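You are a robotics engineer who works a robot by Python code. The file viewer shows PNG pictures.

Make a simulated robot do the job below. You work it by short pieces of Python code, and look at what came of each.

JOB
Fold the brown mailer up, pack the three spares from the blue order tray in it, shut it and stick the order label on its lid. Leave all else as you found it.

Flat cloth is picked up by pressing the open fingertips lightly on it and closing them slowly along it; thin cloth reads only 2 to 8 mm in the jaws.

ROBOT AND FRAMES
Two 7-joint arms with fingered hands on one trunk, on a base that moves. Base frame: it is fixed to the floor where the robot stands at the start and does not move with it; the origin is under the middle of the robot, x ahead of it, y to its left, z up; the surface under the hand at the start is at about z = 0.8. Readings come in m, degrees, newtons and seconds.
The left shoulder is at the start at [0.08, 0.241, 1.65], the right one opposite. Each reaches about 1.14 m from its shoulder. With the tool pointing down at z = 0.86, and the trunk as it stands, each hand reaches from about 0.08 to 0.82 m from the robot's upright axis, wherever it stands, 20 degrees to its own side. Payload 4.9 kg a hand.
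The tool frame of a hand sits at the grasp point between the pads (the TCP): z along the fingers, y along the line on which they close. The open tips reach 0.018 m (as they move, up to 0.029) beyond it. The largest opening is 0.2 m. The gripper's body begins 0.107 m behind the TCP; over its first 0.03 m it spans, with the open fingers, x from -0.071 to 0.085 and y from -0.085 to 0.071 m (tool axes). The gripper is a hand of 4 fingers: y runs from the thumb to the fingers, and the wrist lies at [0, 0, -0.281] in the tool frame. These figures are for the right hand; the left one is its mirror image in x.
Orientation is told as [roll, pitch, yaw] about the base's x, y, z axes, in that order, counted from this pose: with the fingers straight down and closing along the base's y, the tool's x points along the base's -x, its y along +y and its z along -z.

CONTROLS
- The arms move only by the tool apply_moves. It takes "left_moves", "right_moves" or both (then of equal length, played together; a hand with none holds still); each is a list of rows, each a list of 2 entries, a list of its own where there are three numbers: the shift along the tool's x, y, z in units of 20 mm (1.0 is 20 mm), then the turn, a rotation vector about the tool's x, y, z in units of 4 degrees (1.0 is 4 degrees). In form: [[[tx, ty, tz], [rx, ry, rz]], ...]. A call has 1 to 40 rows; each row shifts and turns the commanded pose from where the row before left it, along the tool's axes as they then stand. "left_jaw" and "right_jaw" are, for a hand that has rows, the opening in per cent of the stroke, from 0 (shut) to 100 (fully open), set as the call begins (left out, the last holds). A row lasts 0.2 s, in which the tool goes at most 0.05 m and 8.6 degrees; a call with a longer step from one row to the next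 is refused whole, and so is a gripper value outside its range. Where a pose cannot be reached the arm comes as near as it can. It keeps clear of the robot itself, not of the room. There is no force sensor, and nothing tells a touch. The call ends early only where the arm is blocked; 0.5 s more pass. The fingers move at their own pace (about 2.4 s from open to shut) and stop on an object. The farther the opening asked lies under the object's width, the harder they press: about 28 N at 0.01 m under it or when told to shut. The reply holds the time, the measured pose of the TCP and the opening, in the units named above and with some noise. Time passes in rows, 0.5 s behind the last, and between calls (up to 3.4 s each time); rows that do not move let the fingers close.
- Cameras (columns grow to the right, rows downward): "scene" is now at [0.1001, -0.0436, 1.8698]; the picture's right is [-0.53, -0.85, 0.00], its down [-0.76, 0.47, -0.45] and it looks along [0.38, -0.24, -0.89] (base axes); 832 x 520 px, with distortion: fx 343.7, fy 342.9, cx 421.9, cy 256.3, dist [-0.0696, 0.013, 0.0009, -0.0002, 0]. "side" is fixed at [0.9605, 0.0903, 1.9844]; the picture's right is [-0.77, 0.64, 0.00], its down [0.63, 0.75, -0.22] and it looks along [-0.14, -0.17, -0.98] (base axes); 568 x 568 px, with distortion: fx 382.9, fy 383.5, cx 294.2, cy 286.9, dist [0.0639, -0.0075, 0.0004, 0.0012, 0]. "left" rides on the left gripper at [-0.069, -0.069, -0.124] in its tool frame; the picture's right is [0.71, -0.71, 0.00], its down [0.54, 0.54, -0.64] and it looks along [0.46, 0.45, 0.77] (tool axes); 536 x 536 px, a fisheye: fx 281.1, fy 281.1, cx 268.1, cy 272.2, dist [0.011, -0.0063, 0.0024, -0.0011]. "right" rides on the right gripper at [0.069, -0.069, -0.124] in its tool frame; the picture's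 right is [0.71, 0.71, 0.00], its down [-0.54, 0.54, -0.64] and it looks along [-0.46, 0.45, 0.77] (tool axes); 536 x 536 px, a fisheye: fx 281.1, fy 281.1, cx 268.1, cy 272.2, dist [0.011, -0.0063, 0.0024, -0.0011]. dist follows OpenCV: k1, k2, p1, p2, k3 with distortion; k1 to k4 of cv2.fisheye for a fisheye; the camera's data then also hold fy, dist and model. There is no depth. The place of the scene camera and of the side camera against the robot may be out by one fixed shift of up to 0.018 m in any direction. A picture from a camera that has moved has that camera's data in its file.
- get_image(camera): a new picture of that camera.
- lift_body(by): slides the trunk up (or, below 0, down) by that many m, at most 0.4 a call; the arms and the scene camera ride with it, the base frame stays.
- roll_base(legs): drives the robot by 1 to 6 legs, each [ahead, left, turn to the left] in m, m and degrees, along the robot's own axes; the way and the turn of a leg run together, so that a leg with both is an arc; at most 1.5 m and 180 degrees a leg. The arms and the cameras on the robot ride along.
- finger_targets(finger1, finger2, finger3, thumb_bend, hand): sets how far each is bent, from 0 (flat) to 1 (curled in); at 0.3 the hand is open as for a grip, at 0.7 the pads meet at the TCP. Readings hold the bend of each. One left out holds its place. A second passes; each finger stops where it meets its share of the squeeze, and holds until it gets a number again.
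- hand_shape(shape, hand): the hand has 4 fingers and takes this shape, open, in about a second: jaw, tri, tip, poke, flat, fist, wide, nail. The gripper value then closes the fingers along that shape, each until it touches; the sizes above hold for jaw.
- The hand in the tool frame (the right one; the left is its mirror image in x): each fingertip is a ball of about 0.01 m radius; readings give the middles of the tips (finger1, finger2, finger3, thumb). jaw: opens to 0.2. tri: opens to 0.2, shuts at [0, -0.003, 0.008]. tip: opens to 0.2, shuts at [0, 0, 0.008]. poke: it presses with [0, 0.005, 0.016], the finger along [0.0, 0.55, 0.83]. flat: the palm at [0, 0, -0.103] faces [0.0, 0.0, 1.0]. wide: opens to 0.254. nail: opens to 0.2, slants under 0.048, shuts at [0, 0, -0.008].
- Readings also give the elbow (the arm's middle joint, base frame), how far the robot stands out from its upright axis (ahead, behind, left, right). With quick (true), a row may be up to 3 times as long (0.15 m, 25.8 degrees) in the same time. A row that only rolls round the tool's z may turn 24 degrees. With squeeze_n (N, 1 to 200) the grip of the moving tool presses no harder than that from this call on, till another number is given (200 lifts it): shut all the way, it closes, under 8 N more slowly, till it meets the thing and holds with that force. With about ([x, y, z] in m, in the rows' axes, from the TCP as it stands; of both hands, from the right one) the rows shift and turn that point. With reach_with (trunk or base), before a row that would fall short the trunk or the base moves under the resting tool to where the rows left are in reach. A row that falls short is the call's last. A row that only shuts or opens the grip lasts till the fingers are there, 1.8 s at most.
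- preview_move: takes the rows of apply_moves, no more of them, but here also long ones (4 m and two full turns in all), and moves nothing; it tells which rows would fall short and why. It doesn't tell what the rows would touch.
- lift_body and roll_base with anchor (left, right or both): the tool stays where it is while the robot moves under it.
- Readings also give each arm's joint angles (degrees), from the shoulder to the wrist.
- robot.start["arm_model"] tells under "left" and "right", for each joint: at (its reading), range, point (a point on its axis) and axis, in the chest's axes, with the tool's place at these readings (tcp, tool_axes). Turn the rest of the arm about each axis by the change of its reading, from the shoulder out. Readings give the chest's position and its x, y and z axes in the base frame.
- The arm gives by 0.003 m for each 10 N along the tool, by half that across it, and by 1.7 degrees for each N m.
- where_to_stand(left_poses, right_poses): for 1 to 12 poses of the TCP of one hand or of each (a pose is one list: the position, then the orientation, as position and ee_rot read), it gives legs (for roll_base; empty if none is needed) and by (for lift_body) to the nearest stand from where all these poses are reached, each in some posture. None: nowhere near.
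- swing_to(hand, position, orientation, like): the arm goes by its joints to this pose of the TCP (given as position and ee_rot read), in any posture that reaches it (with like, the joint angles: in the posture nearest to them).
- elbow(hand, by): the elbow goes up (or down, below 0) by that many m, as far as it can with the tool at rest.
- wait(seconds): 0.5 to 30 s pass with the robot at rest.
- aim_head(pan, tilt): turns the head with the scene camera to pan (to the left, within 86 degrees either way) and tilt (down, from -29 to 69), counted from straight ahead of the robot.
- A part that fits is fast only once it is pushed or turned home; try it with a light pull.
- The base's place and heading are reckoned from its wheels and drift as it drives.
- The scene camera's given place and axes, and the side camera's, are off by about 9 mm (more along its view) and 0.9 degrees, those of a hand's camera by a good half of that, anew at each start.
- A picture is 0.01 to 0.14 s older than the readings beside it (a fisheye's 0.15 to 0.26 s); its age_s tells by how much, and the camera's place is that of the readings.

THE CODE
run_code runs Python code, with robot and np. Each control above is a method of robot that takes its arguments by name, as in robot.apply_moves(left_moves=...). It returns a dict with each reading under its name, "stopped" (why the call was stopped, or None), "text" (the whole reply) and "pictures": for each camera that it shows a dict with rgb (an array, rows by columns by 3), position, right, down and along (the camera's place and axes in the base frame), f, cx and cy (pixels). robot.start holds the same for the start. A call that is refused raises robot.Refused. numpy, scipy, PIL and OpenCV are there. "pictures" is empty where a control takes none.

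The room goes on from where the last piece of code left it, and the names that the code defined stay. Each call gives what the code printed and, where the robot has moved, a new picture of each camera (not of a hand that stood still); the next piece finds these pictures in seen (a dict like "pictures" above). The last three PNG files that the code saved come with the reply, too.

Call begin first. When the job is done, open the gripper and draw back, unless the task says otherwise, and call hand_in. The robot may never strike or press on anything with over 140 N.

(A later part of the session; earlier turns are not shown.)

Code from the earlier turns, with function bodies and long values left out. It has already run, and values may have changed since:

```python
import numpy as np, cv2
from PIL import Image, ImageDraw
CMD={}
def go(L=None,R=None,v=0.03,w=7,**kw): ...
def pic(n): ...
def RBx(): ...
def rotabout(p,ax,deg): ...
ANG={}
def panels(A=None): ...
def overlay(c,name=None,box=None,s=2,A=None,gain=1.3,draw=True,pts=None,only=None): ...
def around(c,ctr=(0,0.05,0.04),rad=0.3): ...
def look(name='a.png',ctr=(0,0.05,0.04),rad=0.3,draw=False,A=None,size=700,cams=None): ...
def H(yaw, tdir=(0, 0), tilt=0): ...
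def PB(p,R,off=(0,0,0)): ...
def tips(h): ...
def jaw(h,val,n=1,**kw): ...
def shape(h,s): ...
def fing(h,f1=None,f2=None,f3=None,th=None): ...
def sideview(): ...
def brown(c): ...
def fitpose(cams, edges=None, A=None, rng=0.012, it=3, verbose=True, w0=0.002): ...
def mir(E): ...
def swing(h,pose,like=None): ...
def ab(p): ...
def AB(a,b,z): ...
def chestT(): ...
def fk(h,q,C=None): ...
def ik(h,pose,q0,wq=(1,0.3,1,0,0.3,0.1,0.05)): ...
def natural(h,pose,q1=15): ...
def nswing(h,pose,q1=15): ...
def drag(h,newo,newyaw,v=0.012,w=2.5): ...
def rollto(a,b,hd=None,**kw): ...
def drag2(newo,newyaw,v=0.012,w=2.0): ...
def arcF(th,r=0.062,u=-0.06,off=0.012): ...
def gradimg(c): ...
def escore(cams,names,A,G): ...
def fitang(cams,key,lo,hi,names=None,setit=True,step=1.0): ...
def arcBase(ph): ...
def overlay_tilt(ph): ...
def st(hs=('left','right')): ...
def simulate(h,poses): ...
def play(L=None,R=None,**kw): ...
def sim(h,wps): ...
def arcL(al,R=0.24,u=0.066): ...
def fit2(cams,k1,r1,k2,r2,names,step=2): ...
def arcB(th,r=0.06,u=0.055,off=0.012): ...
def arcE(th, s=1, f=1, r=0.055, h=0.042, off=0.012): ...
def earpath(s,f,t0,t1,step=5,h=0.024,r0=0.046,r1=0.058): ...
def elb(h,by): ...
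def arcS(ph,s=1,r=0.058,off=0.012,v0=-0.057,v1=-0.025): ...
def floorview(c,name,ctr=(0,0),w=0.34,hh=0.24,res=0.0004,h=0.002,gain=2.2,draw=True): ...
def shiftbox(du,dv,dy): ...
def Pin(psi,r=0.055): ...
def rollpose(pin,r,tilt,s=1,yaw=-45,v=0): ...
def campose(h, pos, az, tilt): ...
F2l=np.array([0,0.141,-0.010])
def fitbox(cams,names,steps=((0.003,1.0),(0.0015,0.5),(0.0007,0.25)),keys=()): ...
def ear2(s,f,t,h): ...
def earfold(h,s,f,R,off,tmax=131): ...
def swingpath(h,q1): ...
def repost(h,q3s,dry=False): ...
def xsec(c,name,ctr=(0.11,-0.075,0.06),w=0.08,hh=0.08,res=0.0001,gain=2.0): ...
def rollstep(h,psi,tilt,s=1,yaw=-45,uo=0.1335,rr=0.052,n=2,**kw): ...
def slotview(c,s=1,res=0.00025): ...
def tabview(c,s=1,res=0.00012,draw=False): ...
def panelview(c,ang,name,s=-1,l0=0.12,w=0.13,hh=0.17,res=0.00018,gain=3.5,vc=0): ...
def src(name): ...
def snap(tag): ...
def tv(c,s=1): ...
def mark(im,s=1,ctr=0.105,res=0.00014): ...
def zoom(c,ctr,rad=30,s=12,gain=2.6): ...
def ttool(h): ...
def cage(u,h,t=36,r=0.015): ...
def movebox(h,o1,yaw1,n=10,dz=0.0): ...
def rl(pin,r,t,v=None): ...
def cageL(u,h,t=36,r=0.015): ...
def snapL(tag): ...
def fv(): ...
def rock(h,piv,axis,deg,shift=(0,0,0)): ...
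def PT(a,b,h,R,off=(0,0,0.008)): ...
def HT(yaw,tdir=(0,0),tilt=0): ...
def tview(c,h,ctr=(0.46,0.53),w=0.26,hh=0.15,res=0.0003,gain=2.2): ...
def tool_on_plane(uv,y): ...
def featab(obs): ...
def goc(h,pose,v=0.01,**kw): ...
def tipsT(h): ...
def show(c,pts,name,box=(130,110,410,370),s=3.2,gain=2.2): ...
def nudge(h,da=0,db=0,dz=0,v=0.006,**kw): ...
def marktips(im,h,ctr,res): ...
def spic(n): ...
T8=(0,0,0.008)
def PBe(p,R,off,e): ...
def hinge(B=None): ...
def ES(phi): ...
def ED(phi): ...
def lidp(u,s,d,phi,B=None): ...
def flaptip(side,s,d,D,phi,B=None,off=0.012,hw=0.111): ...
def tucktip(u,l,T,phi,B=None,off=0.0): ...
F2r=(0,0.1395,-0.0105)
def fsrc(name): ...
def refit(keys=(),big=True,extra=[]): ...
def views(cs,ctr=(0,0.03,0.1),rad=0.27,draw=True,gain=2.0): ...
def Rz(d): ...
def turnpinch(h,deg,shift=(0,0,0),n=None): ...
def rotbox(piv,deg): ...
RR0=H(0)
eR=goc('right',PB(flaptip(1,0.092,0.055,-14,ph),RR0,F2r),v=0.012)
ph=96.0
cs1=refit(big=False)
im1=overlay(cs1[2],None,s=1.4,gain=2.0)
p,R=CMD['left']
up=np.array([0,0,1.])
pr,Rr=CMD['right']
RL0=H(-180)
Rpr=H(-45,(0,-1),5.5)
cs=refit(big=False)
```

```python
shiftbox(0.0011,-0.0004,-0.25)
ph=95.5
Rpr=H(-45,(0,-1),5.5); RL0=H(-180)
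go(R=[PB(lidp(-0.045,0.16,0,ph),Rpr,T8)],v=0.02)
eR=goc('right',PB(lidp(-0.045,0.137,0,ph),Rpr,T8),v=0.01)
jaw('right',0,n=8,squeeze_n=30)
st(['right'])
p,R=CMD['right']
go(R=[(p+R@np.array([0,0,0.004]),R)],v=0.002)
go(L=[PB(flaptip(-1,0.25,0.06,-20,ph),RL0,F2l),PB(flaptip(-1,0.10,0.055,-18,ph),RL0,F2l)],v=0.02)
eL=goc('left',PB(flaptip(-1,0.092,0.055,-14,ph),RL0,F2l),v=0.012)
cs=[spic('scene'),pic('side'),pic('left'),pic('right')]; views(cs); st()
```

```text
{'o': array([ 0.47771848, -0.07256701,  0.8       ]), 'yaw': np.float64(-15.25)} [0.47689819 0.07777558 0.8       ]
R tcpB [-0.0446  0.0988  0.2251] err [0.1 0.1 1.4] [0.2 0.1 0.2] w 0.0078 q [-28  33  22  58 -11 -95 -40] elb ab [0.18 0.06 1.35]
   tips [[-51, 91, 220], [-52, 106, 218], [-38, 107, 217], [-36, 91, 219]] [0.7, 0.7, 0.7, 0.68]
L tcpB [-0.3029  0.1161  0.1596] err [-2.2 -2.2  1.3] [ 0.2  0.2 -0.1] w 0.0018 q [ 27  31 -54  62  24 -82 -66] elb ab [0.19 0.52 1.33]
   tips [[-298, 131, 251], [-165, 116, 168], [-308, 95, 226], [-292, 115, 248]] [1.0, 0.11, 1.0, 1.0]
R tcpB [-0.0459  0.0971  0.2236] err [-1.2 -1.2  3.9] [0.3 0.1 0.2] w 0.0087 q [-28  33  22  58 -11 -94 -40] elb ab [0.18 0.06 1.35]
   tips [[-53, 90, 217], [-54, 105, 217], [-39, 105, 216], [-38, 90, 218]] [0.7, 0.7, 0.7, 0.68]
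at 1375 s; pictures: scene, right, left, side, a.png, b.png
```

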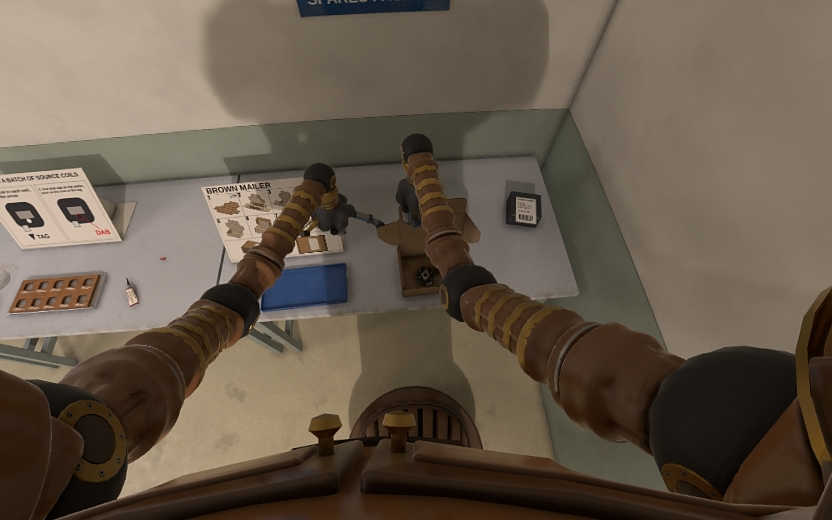

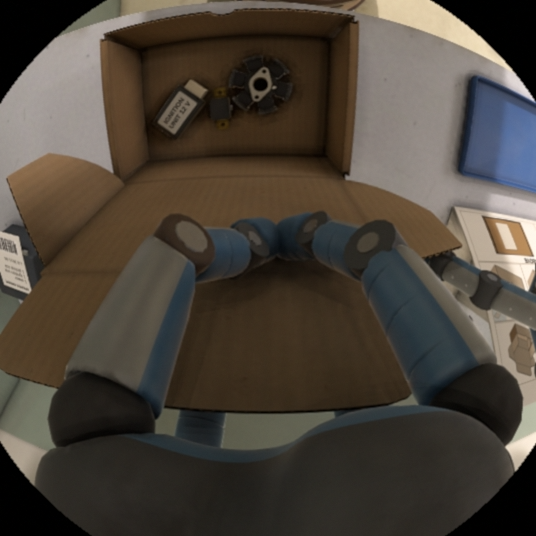

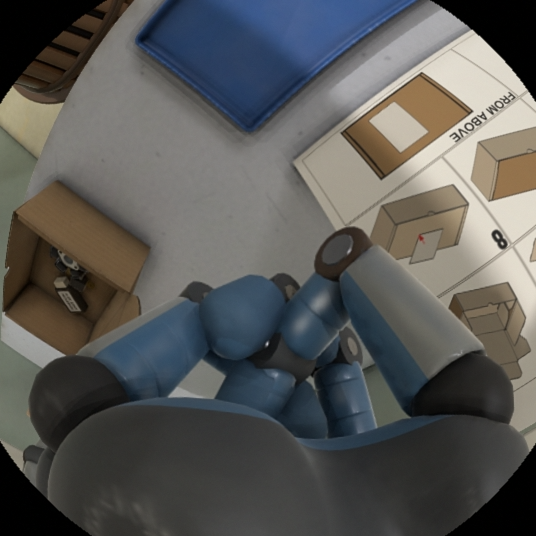

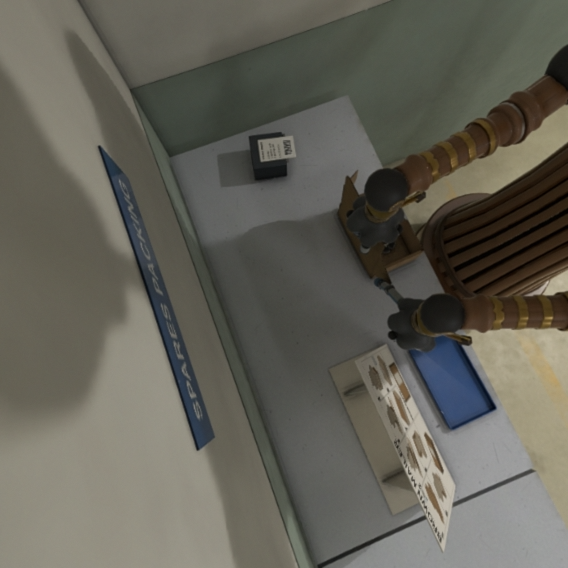

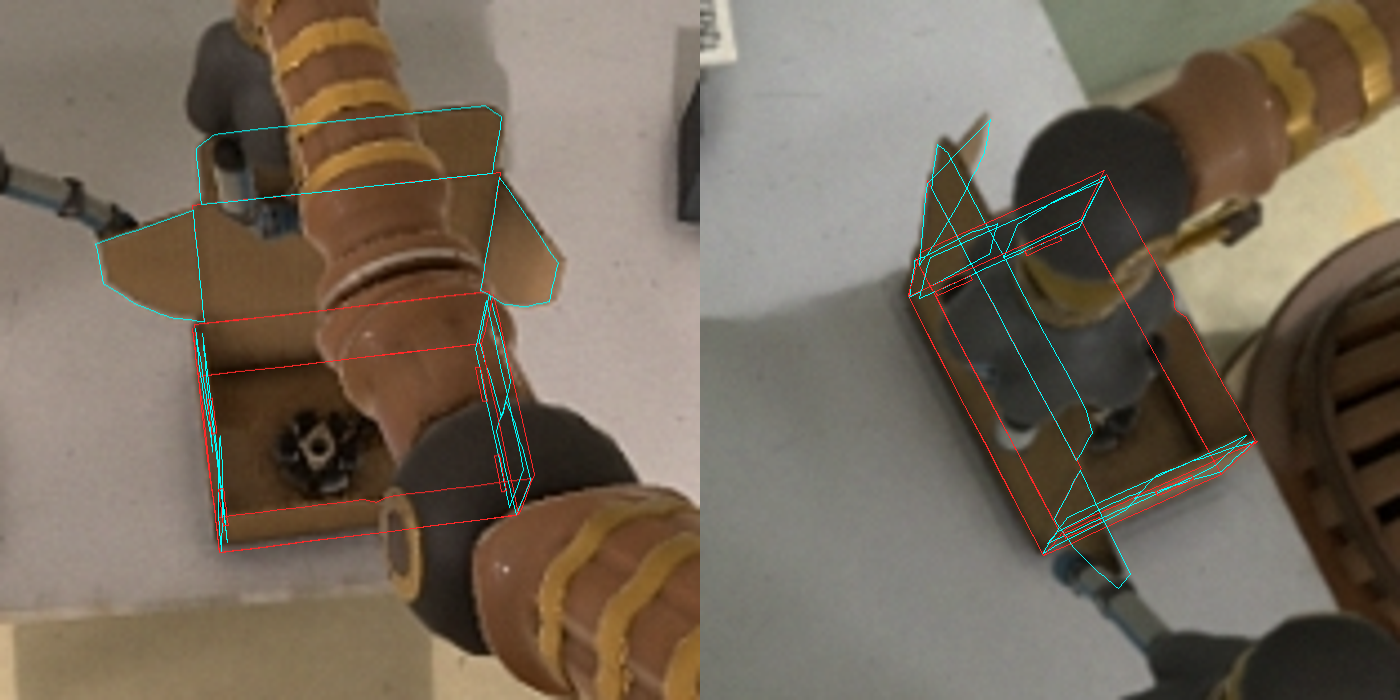

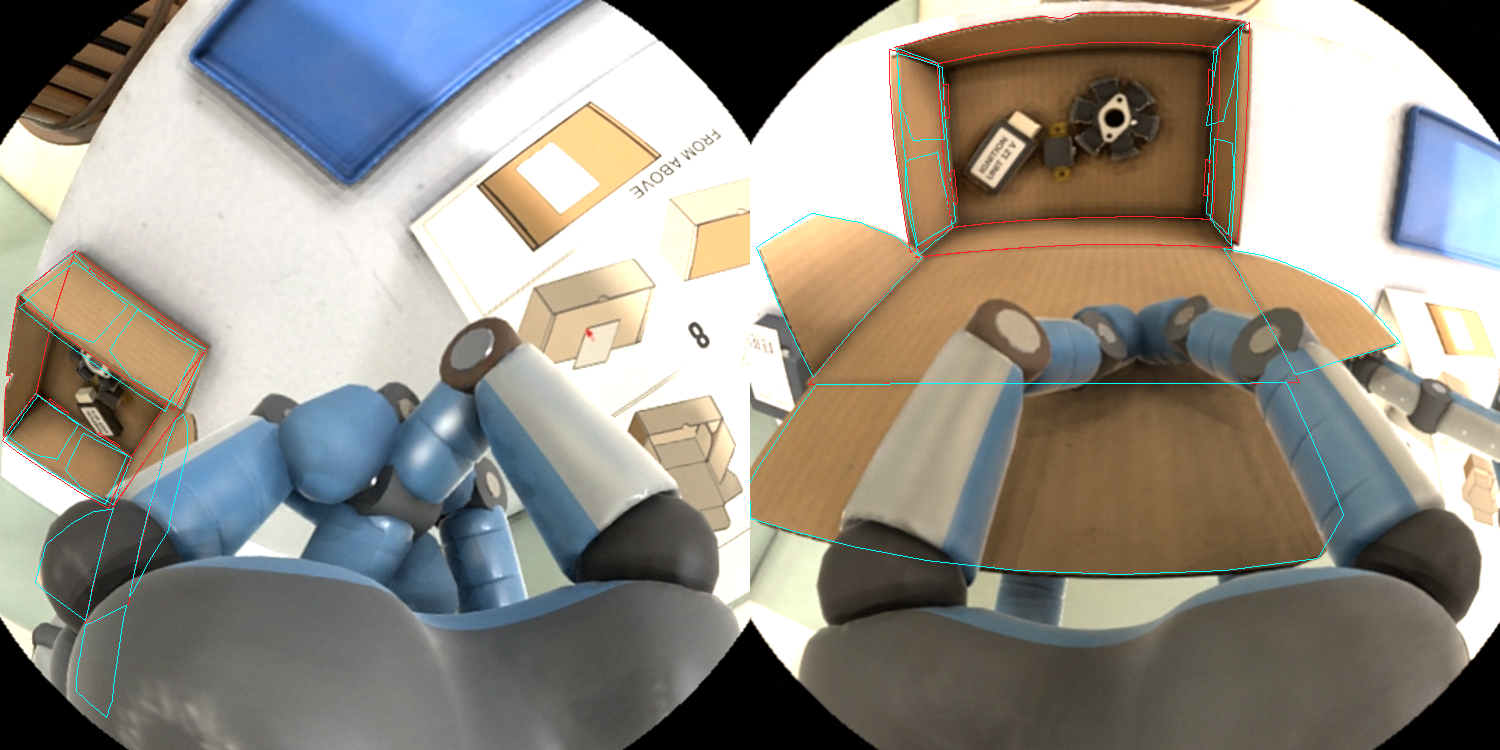

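```python
CARDPIC=cs[2]
F2l=np.array([0,0.1385,-0.009])
play(L=[PBe(flaptip(-1,0.092,0.055,D,ph),RL0,F2l,eL) for D in list(range(-7,85,7))+[88]],tol=0.03)
ANG['Dl']=92
cs1=refit(big=False); fitang(cs1,'Dl',70,115); st(['left'])
Image.fromarray(overlay(cs1[3],None,s=1.4,gain=2.0)).save('c.png'); views(cs1)
```

```text
score 1753.7 moved [-0.  -0.1  0. ] 1.75 ab [0.4768 0.0778 0.8   ] -13.5 {}
Dl [(91.0, 130.2), (72.0, 105.1), (114.0, 85.1)] med 102.5
L tcpB [-0.2609  0.0457  0.1695] err [-0.6 -1.5  2.6] [0.1 0.1 0.1] w 0.0019 q [ 34  21 -59  79  17 -89 -62] elb ab [0.12 0.51 1.29]
   tips [[-256, 60, 261], [-124, 34, 178], [-267, 25, 236], [-249, 46, 257]] [1.0, 0.12, 1.0, 1.0]
at 1380 s; pictures: scene, left, side, c.png, a.png, b.png
```

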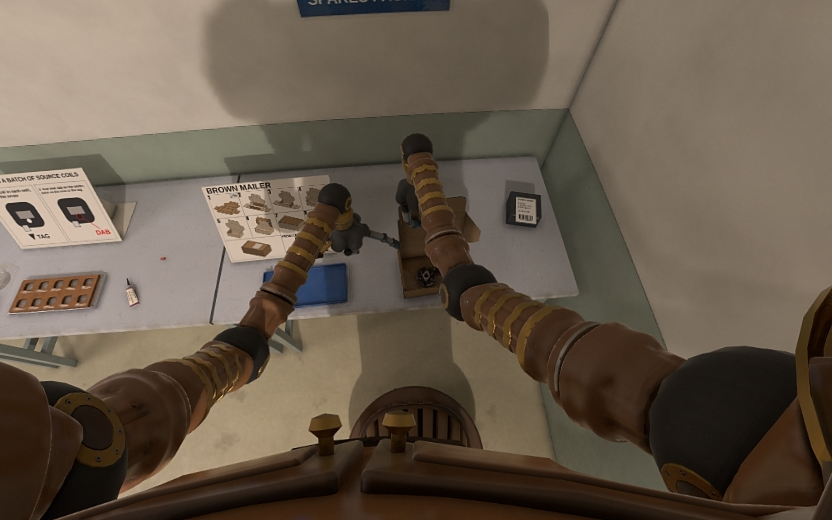

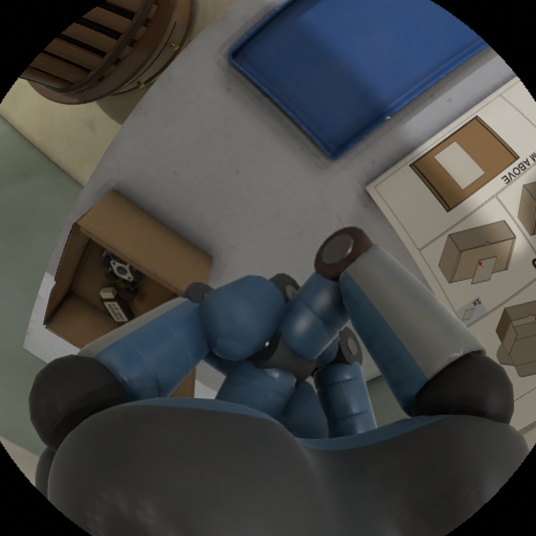

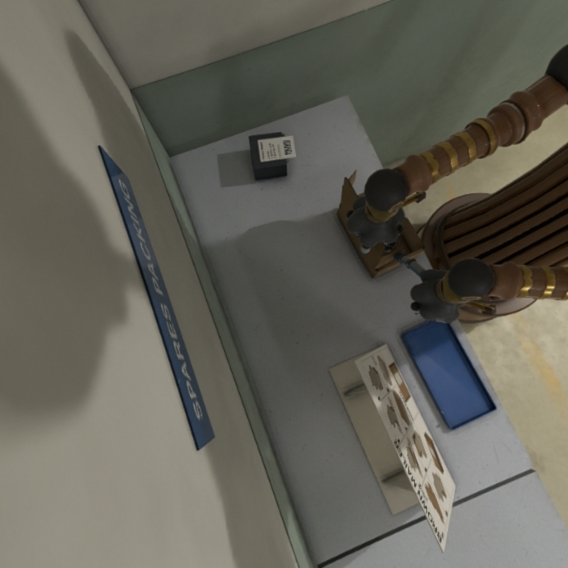

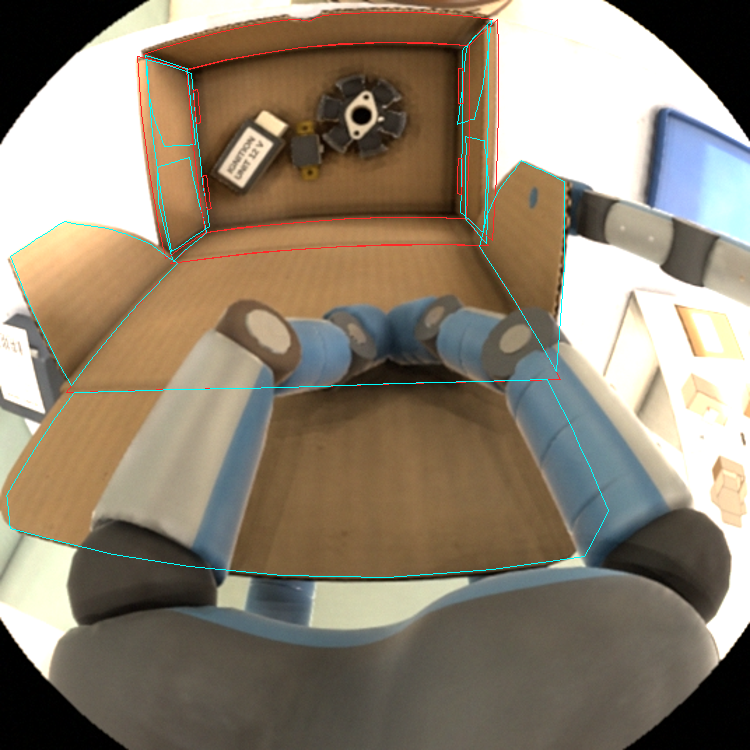

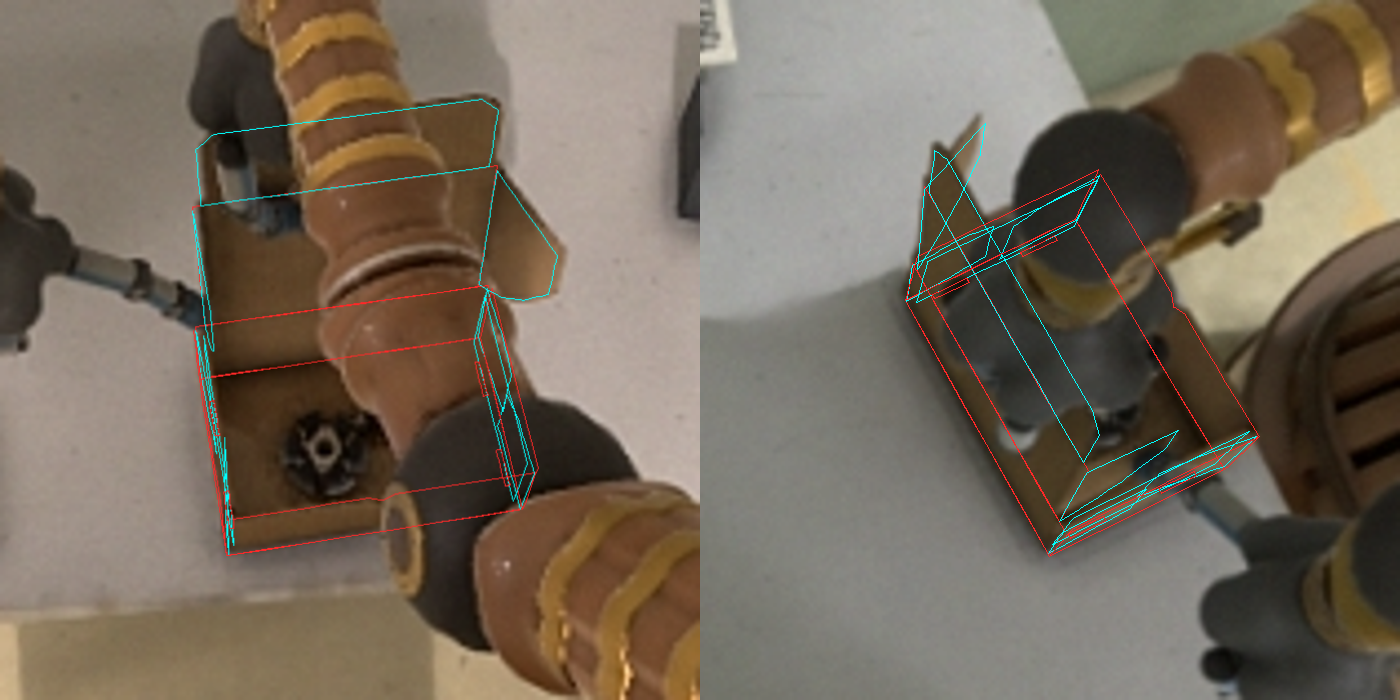

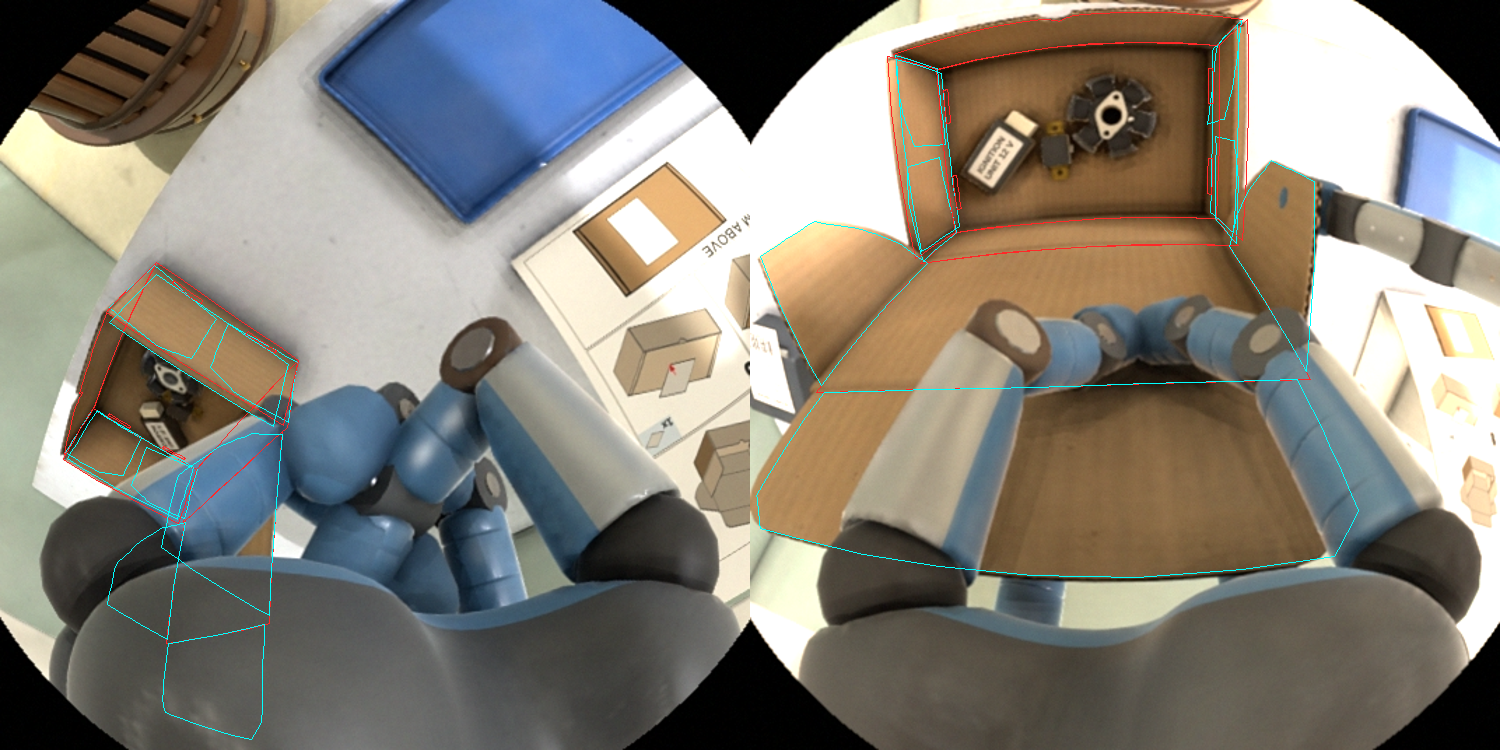

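```python
RL0=H(-180)
CMDl=CMD['left']
play(L=[PBe(flaptip(-1,0.092,0.055,D,ph),RL0,F2l,eL) for D in (88,91,84,77,70,63,56,49,42,35,28)],tol=0.03)
p,R=CMD['right']
go(R=[(p-R@np.array([0,0,0.004]),R)],v=0.002)
jaw('right',20,n=5)
p,R=CMD['left']; go(L=[(p+RBx()@np.array([-0.015,-0.01,0.02]),R)],v=0.01)
Rpr=H(-45,(0,-1),5.0)
eR=goc('right',PB(tucktip(0,0.054,0,95.5),Rpr,T8),v=0.012)
cs=refit(big=False); fitang(cs,'L',-15,15,['L','T','Dr','Dl'],step=0.5); fitang(cs,'Dr',20,100); fitang(cs,'Dl',20,100); views(cs); st()
```

```text
score 1823.4 moved [-0.1  4.5  0. ] -2.0 ab [0.4813 0.0781 0.8   ] -15.5 {}
L [(-0.5, 334.2), (15.0, 262.9), (6.0, 220.8)] med 213.7
Dr [(65.0, 83.7), (41.0, 55.6), (92.0, 36.8)] med 42.8
Dl [(62.0, 160.2), (100.0, 81.8), (83.0, 77.5)] med 74.3
L tcpB [-0.3201  0.0529  0.1834] err [-1.1  0.3  0.3] [ 0.2  0.  -0.2] w 0.0025 q [ 38  22 -56  79  18 -91 -67] elb ab [0.12 0.52 1.3 ]
   tips [[-317, 68, 274], [-181, 57, 193], [-324, 31, 250], [-309, 53, 271]] [1.0, 0.0, 1.0, 1.0]
R tcpB [-0.0034  0.1005  0.2899] err [ 0.8 -0.6  1.2] [-0.1  0.1 -0.1] w 0.0417 q [ -26   33   23   68  -12 -104  -46] elb ab [0.19 0.06 1.35]
   tips [[-24, 78, 284], [-25, 120, 279], [17, 122, 280], [19, 80, 284]] [0.62, 0.62, 0.62, 0.62]
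at 1391 s; pictures: scene, right, left, side, a.png, b.png
```

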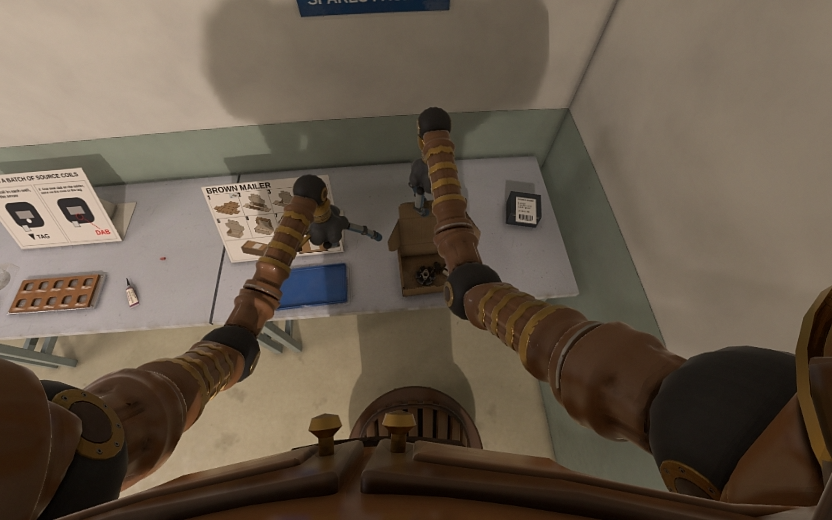

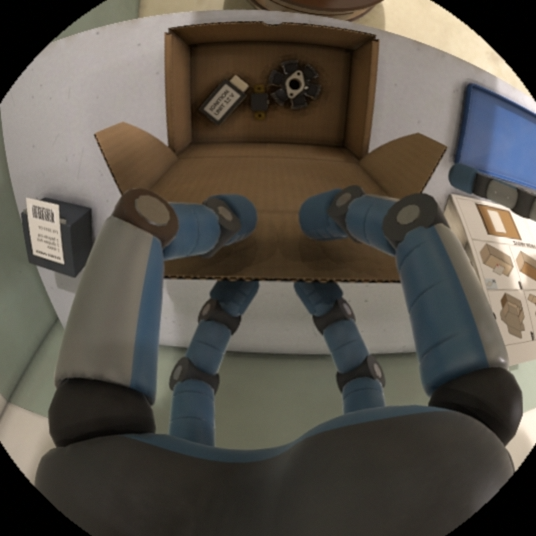

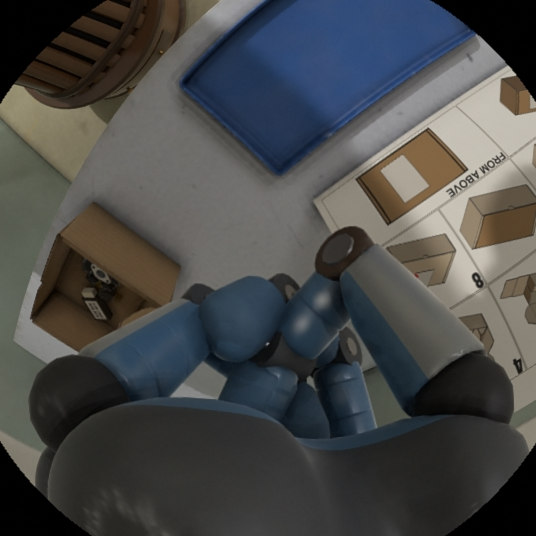

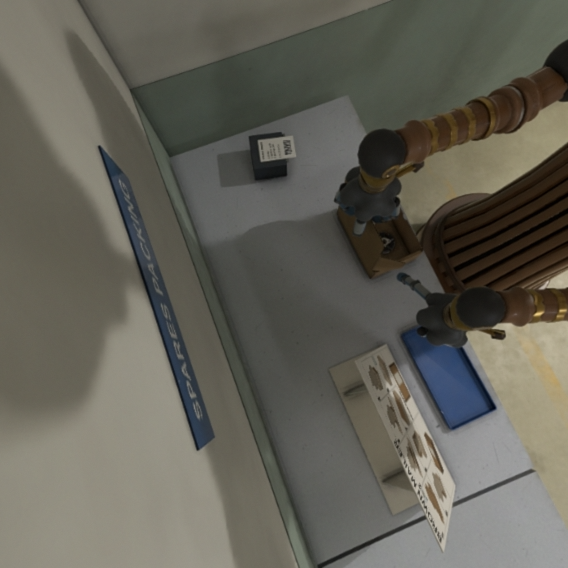

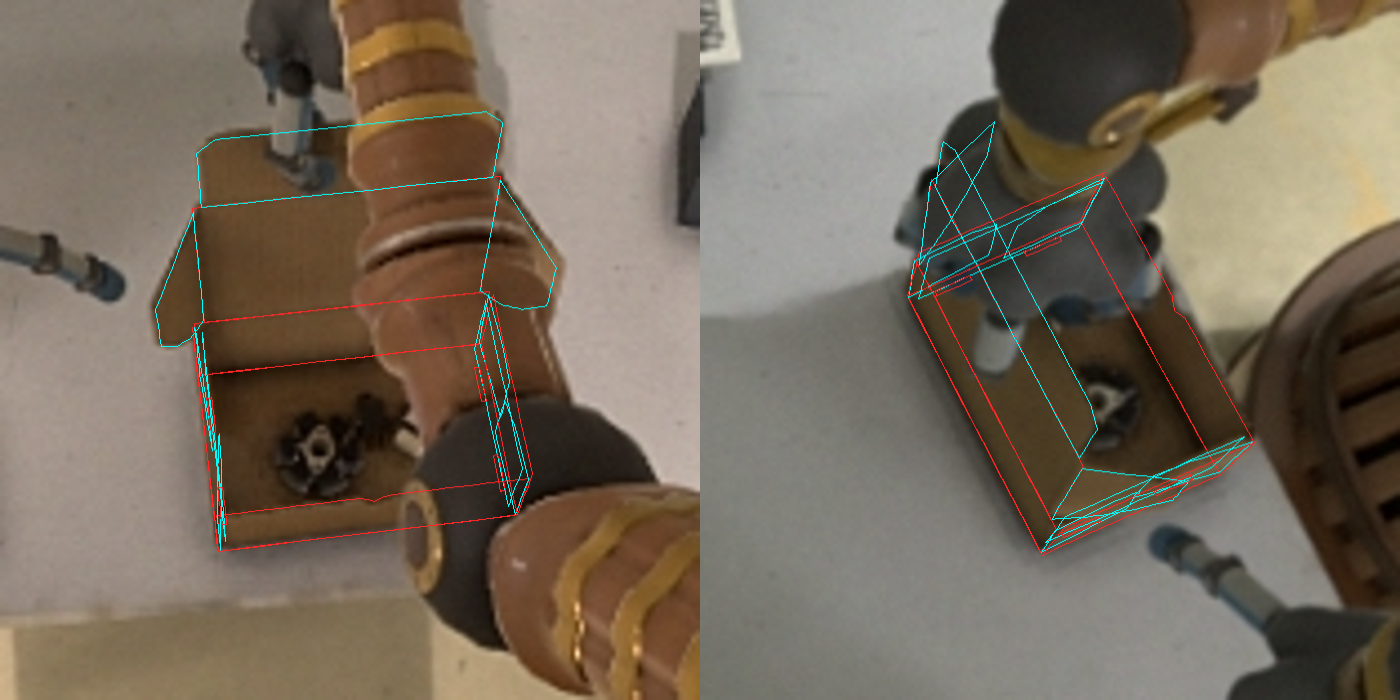

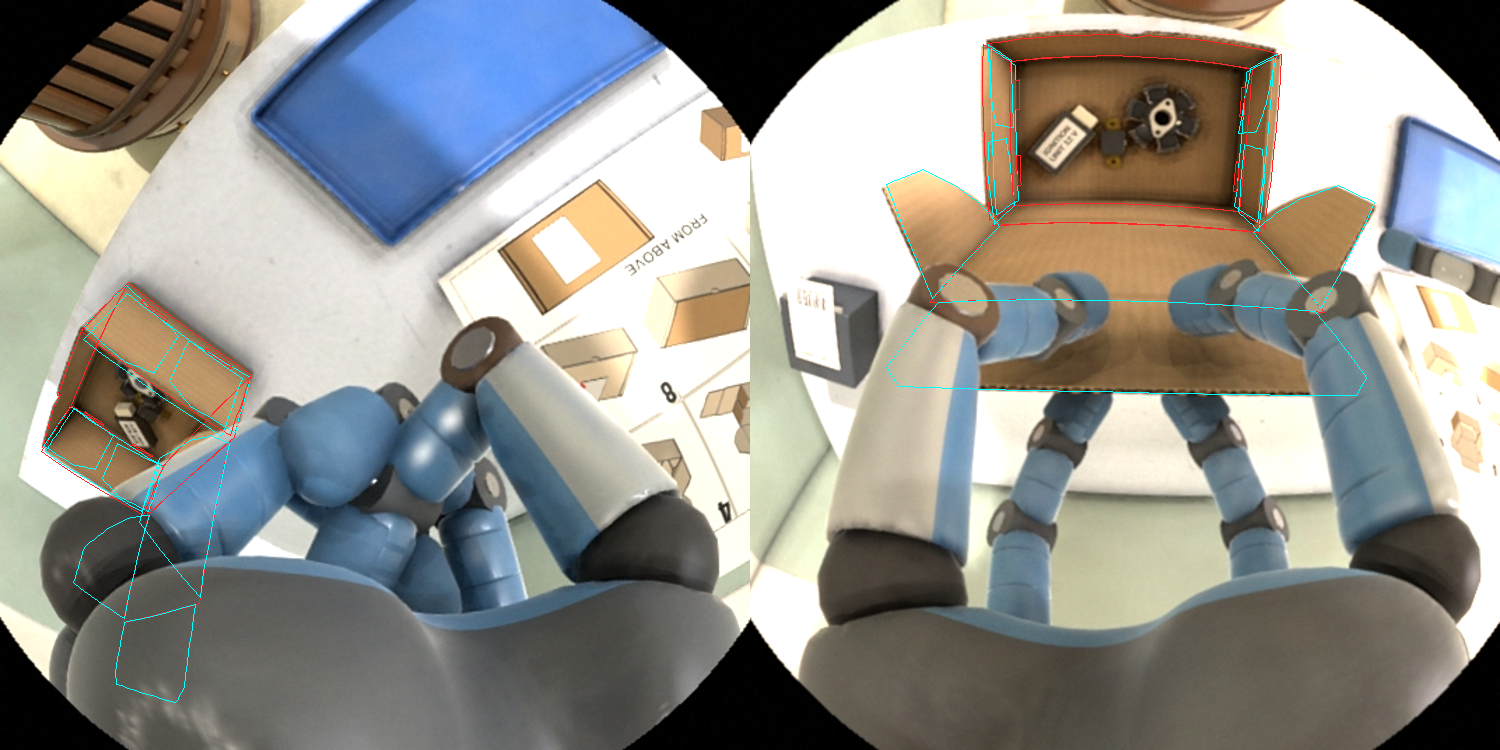

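```python
shiftbox(0,-0.002,0); ANG['L']=-1.5
ph=95.0
def tuckpose(T,tilt,u=0,l=0.054,phi=None,e=None):
    R=H(-45,(0,1),tilt) if tilt>=0 else H(-45,(0,-1),-tilt)
    return PBe(tucktip(u,l,T,ph if phi is None else phi),R,T8,eR if e is None else e)
go(R=[tuckpose(0,-5)],v=0.01)
jaw('right',0,n=8,squeeze_n=20)
path=[tuckpose(T,min(-5+T*1.0+min(T,6),72)) for T in list(range(3,64,4))]
print(sim('right',path[-1:]+[tuckpose(98,75)]) if False else '')
play(R=path,tol=0.03)
ANG['T']=63
cs=refit(big=False); fitang(cs,'L',-15,25,['L','Dr','Dl'],step=0.5); fitang(cs,'T',30,90); views(cs); st(['right'])
```

```text
{'o': array([ 0.48010314, -0.07312039,  0.8       ]), 'yaw': np.float64(-15.5)} [0.4793375  0.07798192 0.8       ]

score 1354.2 moved [-1.5  6.   0. ] 0.5 ab [0.4853 0.0797 0.8   ] -15.0 {}
L [(4.5, 441.1), (13.5, 248.5), (24.5, 166.6)] med 236.8
T [(55.0, 216.1), (32.0, 180.2), (88.0, 146.1)] med 149.3
R tcpB [0.0013 0.036  0.2635] err [ 0.1 -3.5  4.3] [ 0.3 -0.1  0.3] w 0.0069 q [-35 -12  11  98 -36 -28  -1] elb ab [-0.11 -0.08  1.26]
   tips [[-6, 39, 252], [-6, 45, 268], [9, 47, 268], [9, 39, 254]] [0.7, 0.7, 0.7, 0.68]
at 1399 s; pictures: scene, right, side, a.png, b.png
```

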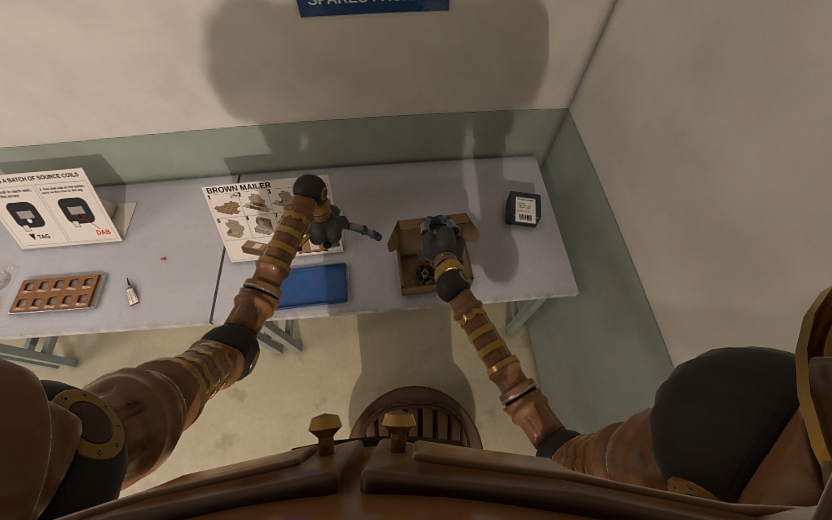

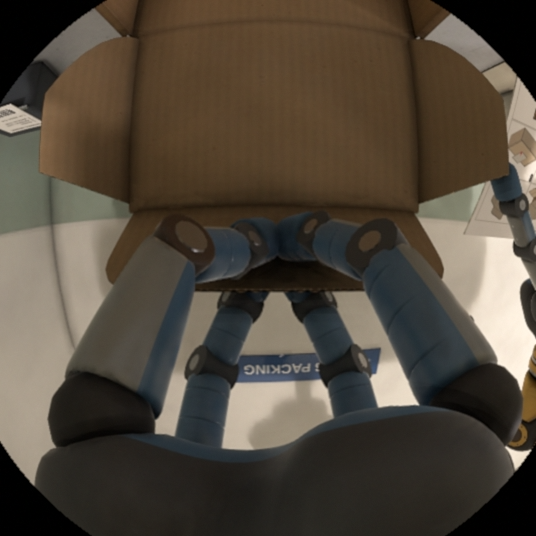

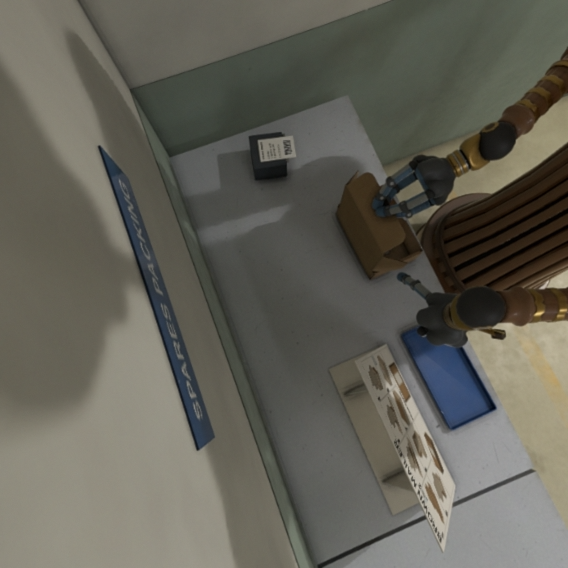

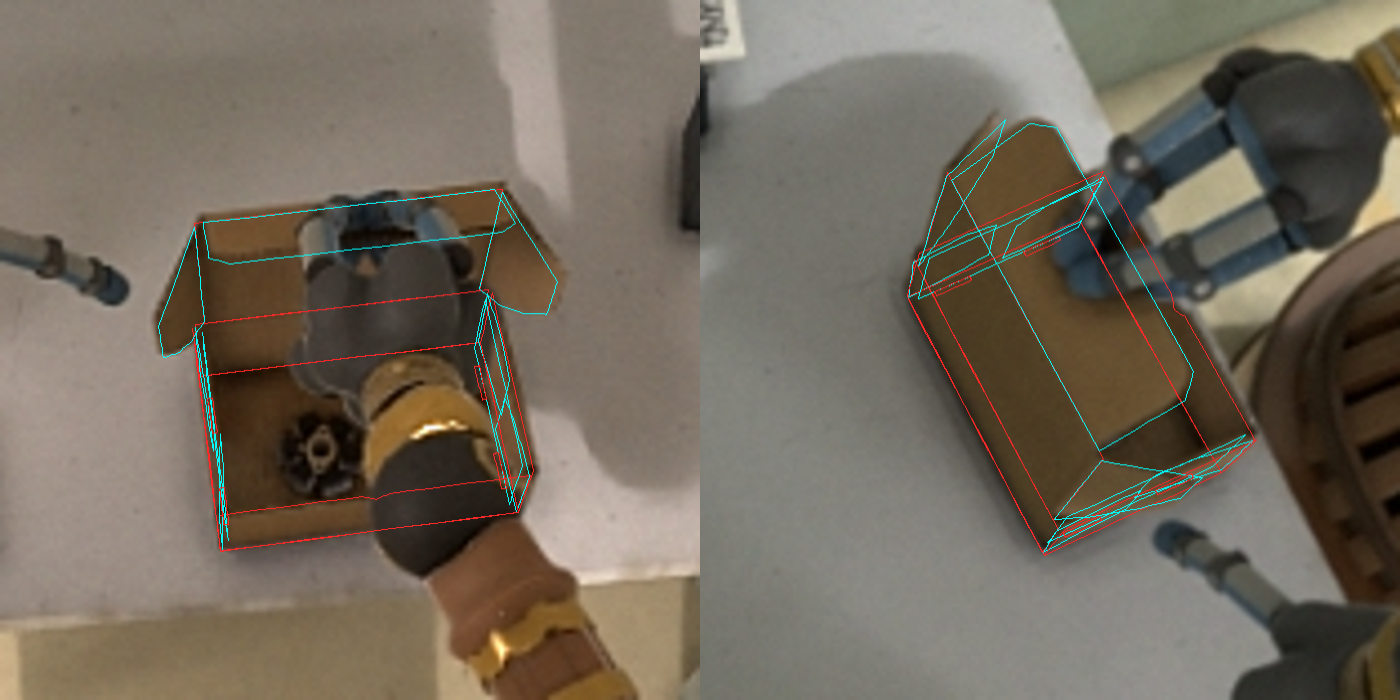

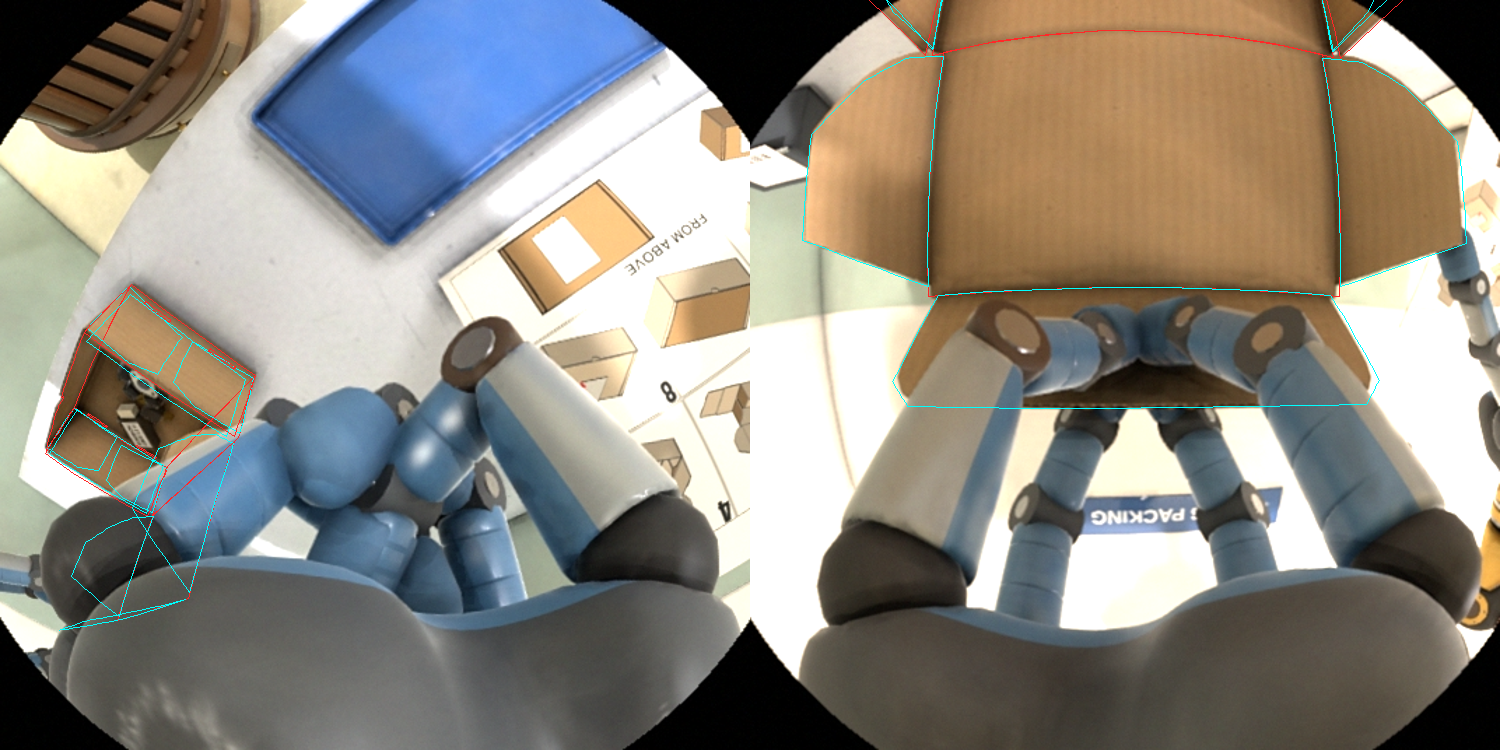

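```python
ph=93.5
path=[tuckpose(T,min(T+1,86)) for T in list(range(66,99,4))]
play(R=path,tol=0.03)
ANG['T']=92
cs=refit(big=False); fitang(cs,'L',-15,25,['L','Dr','Dl'],step=0.5); fitang(cs,'T',60,120); views(cs); st(['right'])
```

```text
score 1457.0 moved [-1.5  2.2  0. ] 0.75 ab [0.4874 0.0814 0.8   ] -14.25 {}
L [(4.0, 456.7), (18.5, 170.8), (25.0, 153.9)] med 170.5
T [(95.0, 196.6), (118.0, 148.5)] med 149.7
R tcpB [0.0016 0.0272 0.2296] err [ 0.4 -3.3  5.9] [0.9 0.  0.1] w 0.0072 q [ -41  -10   14   75 -131  -30   94] elb ab [-0.09 -0.07  1.26]
   tips [[-6, 34, 222], [-6, 34, 237], [9, 36, 237], [9, 34, 222]] [0.7, 0.7, 0.7, 0.68]
at 1402 s; pictures: scene, right, side, a.png, b.png
```

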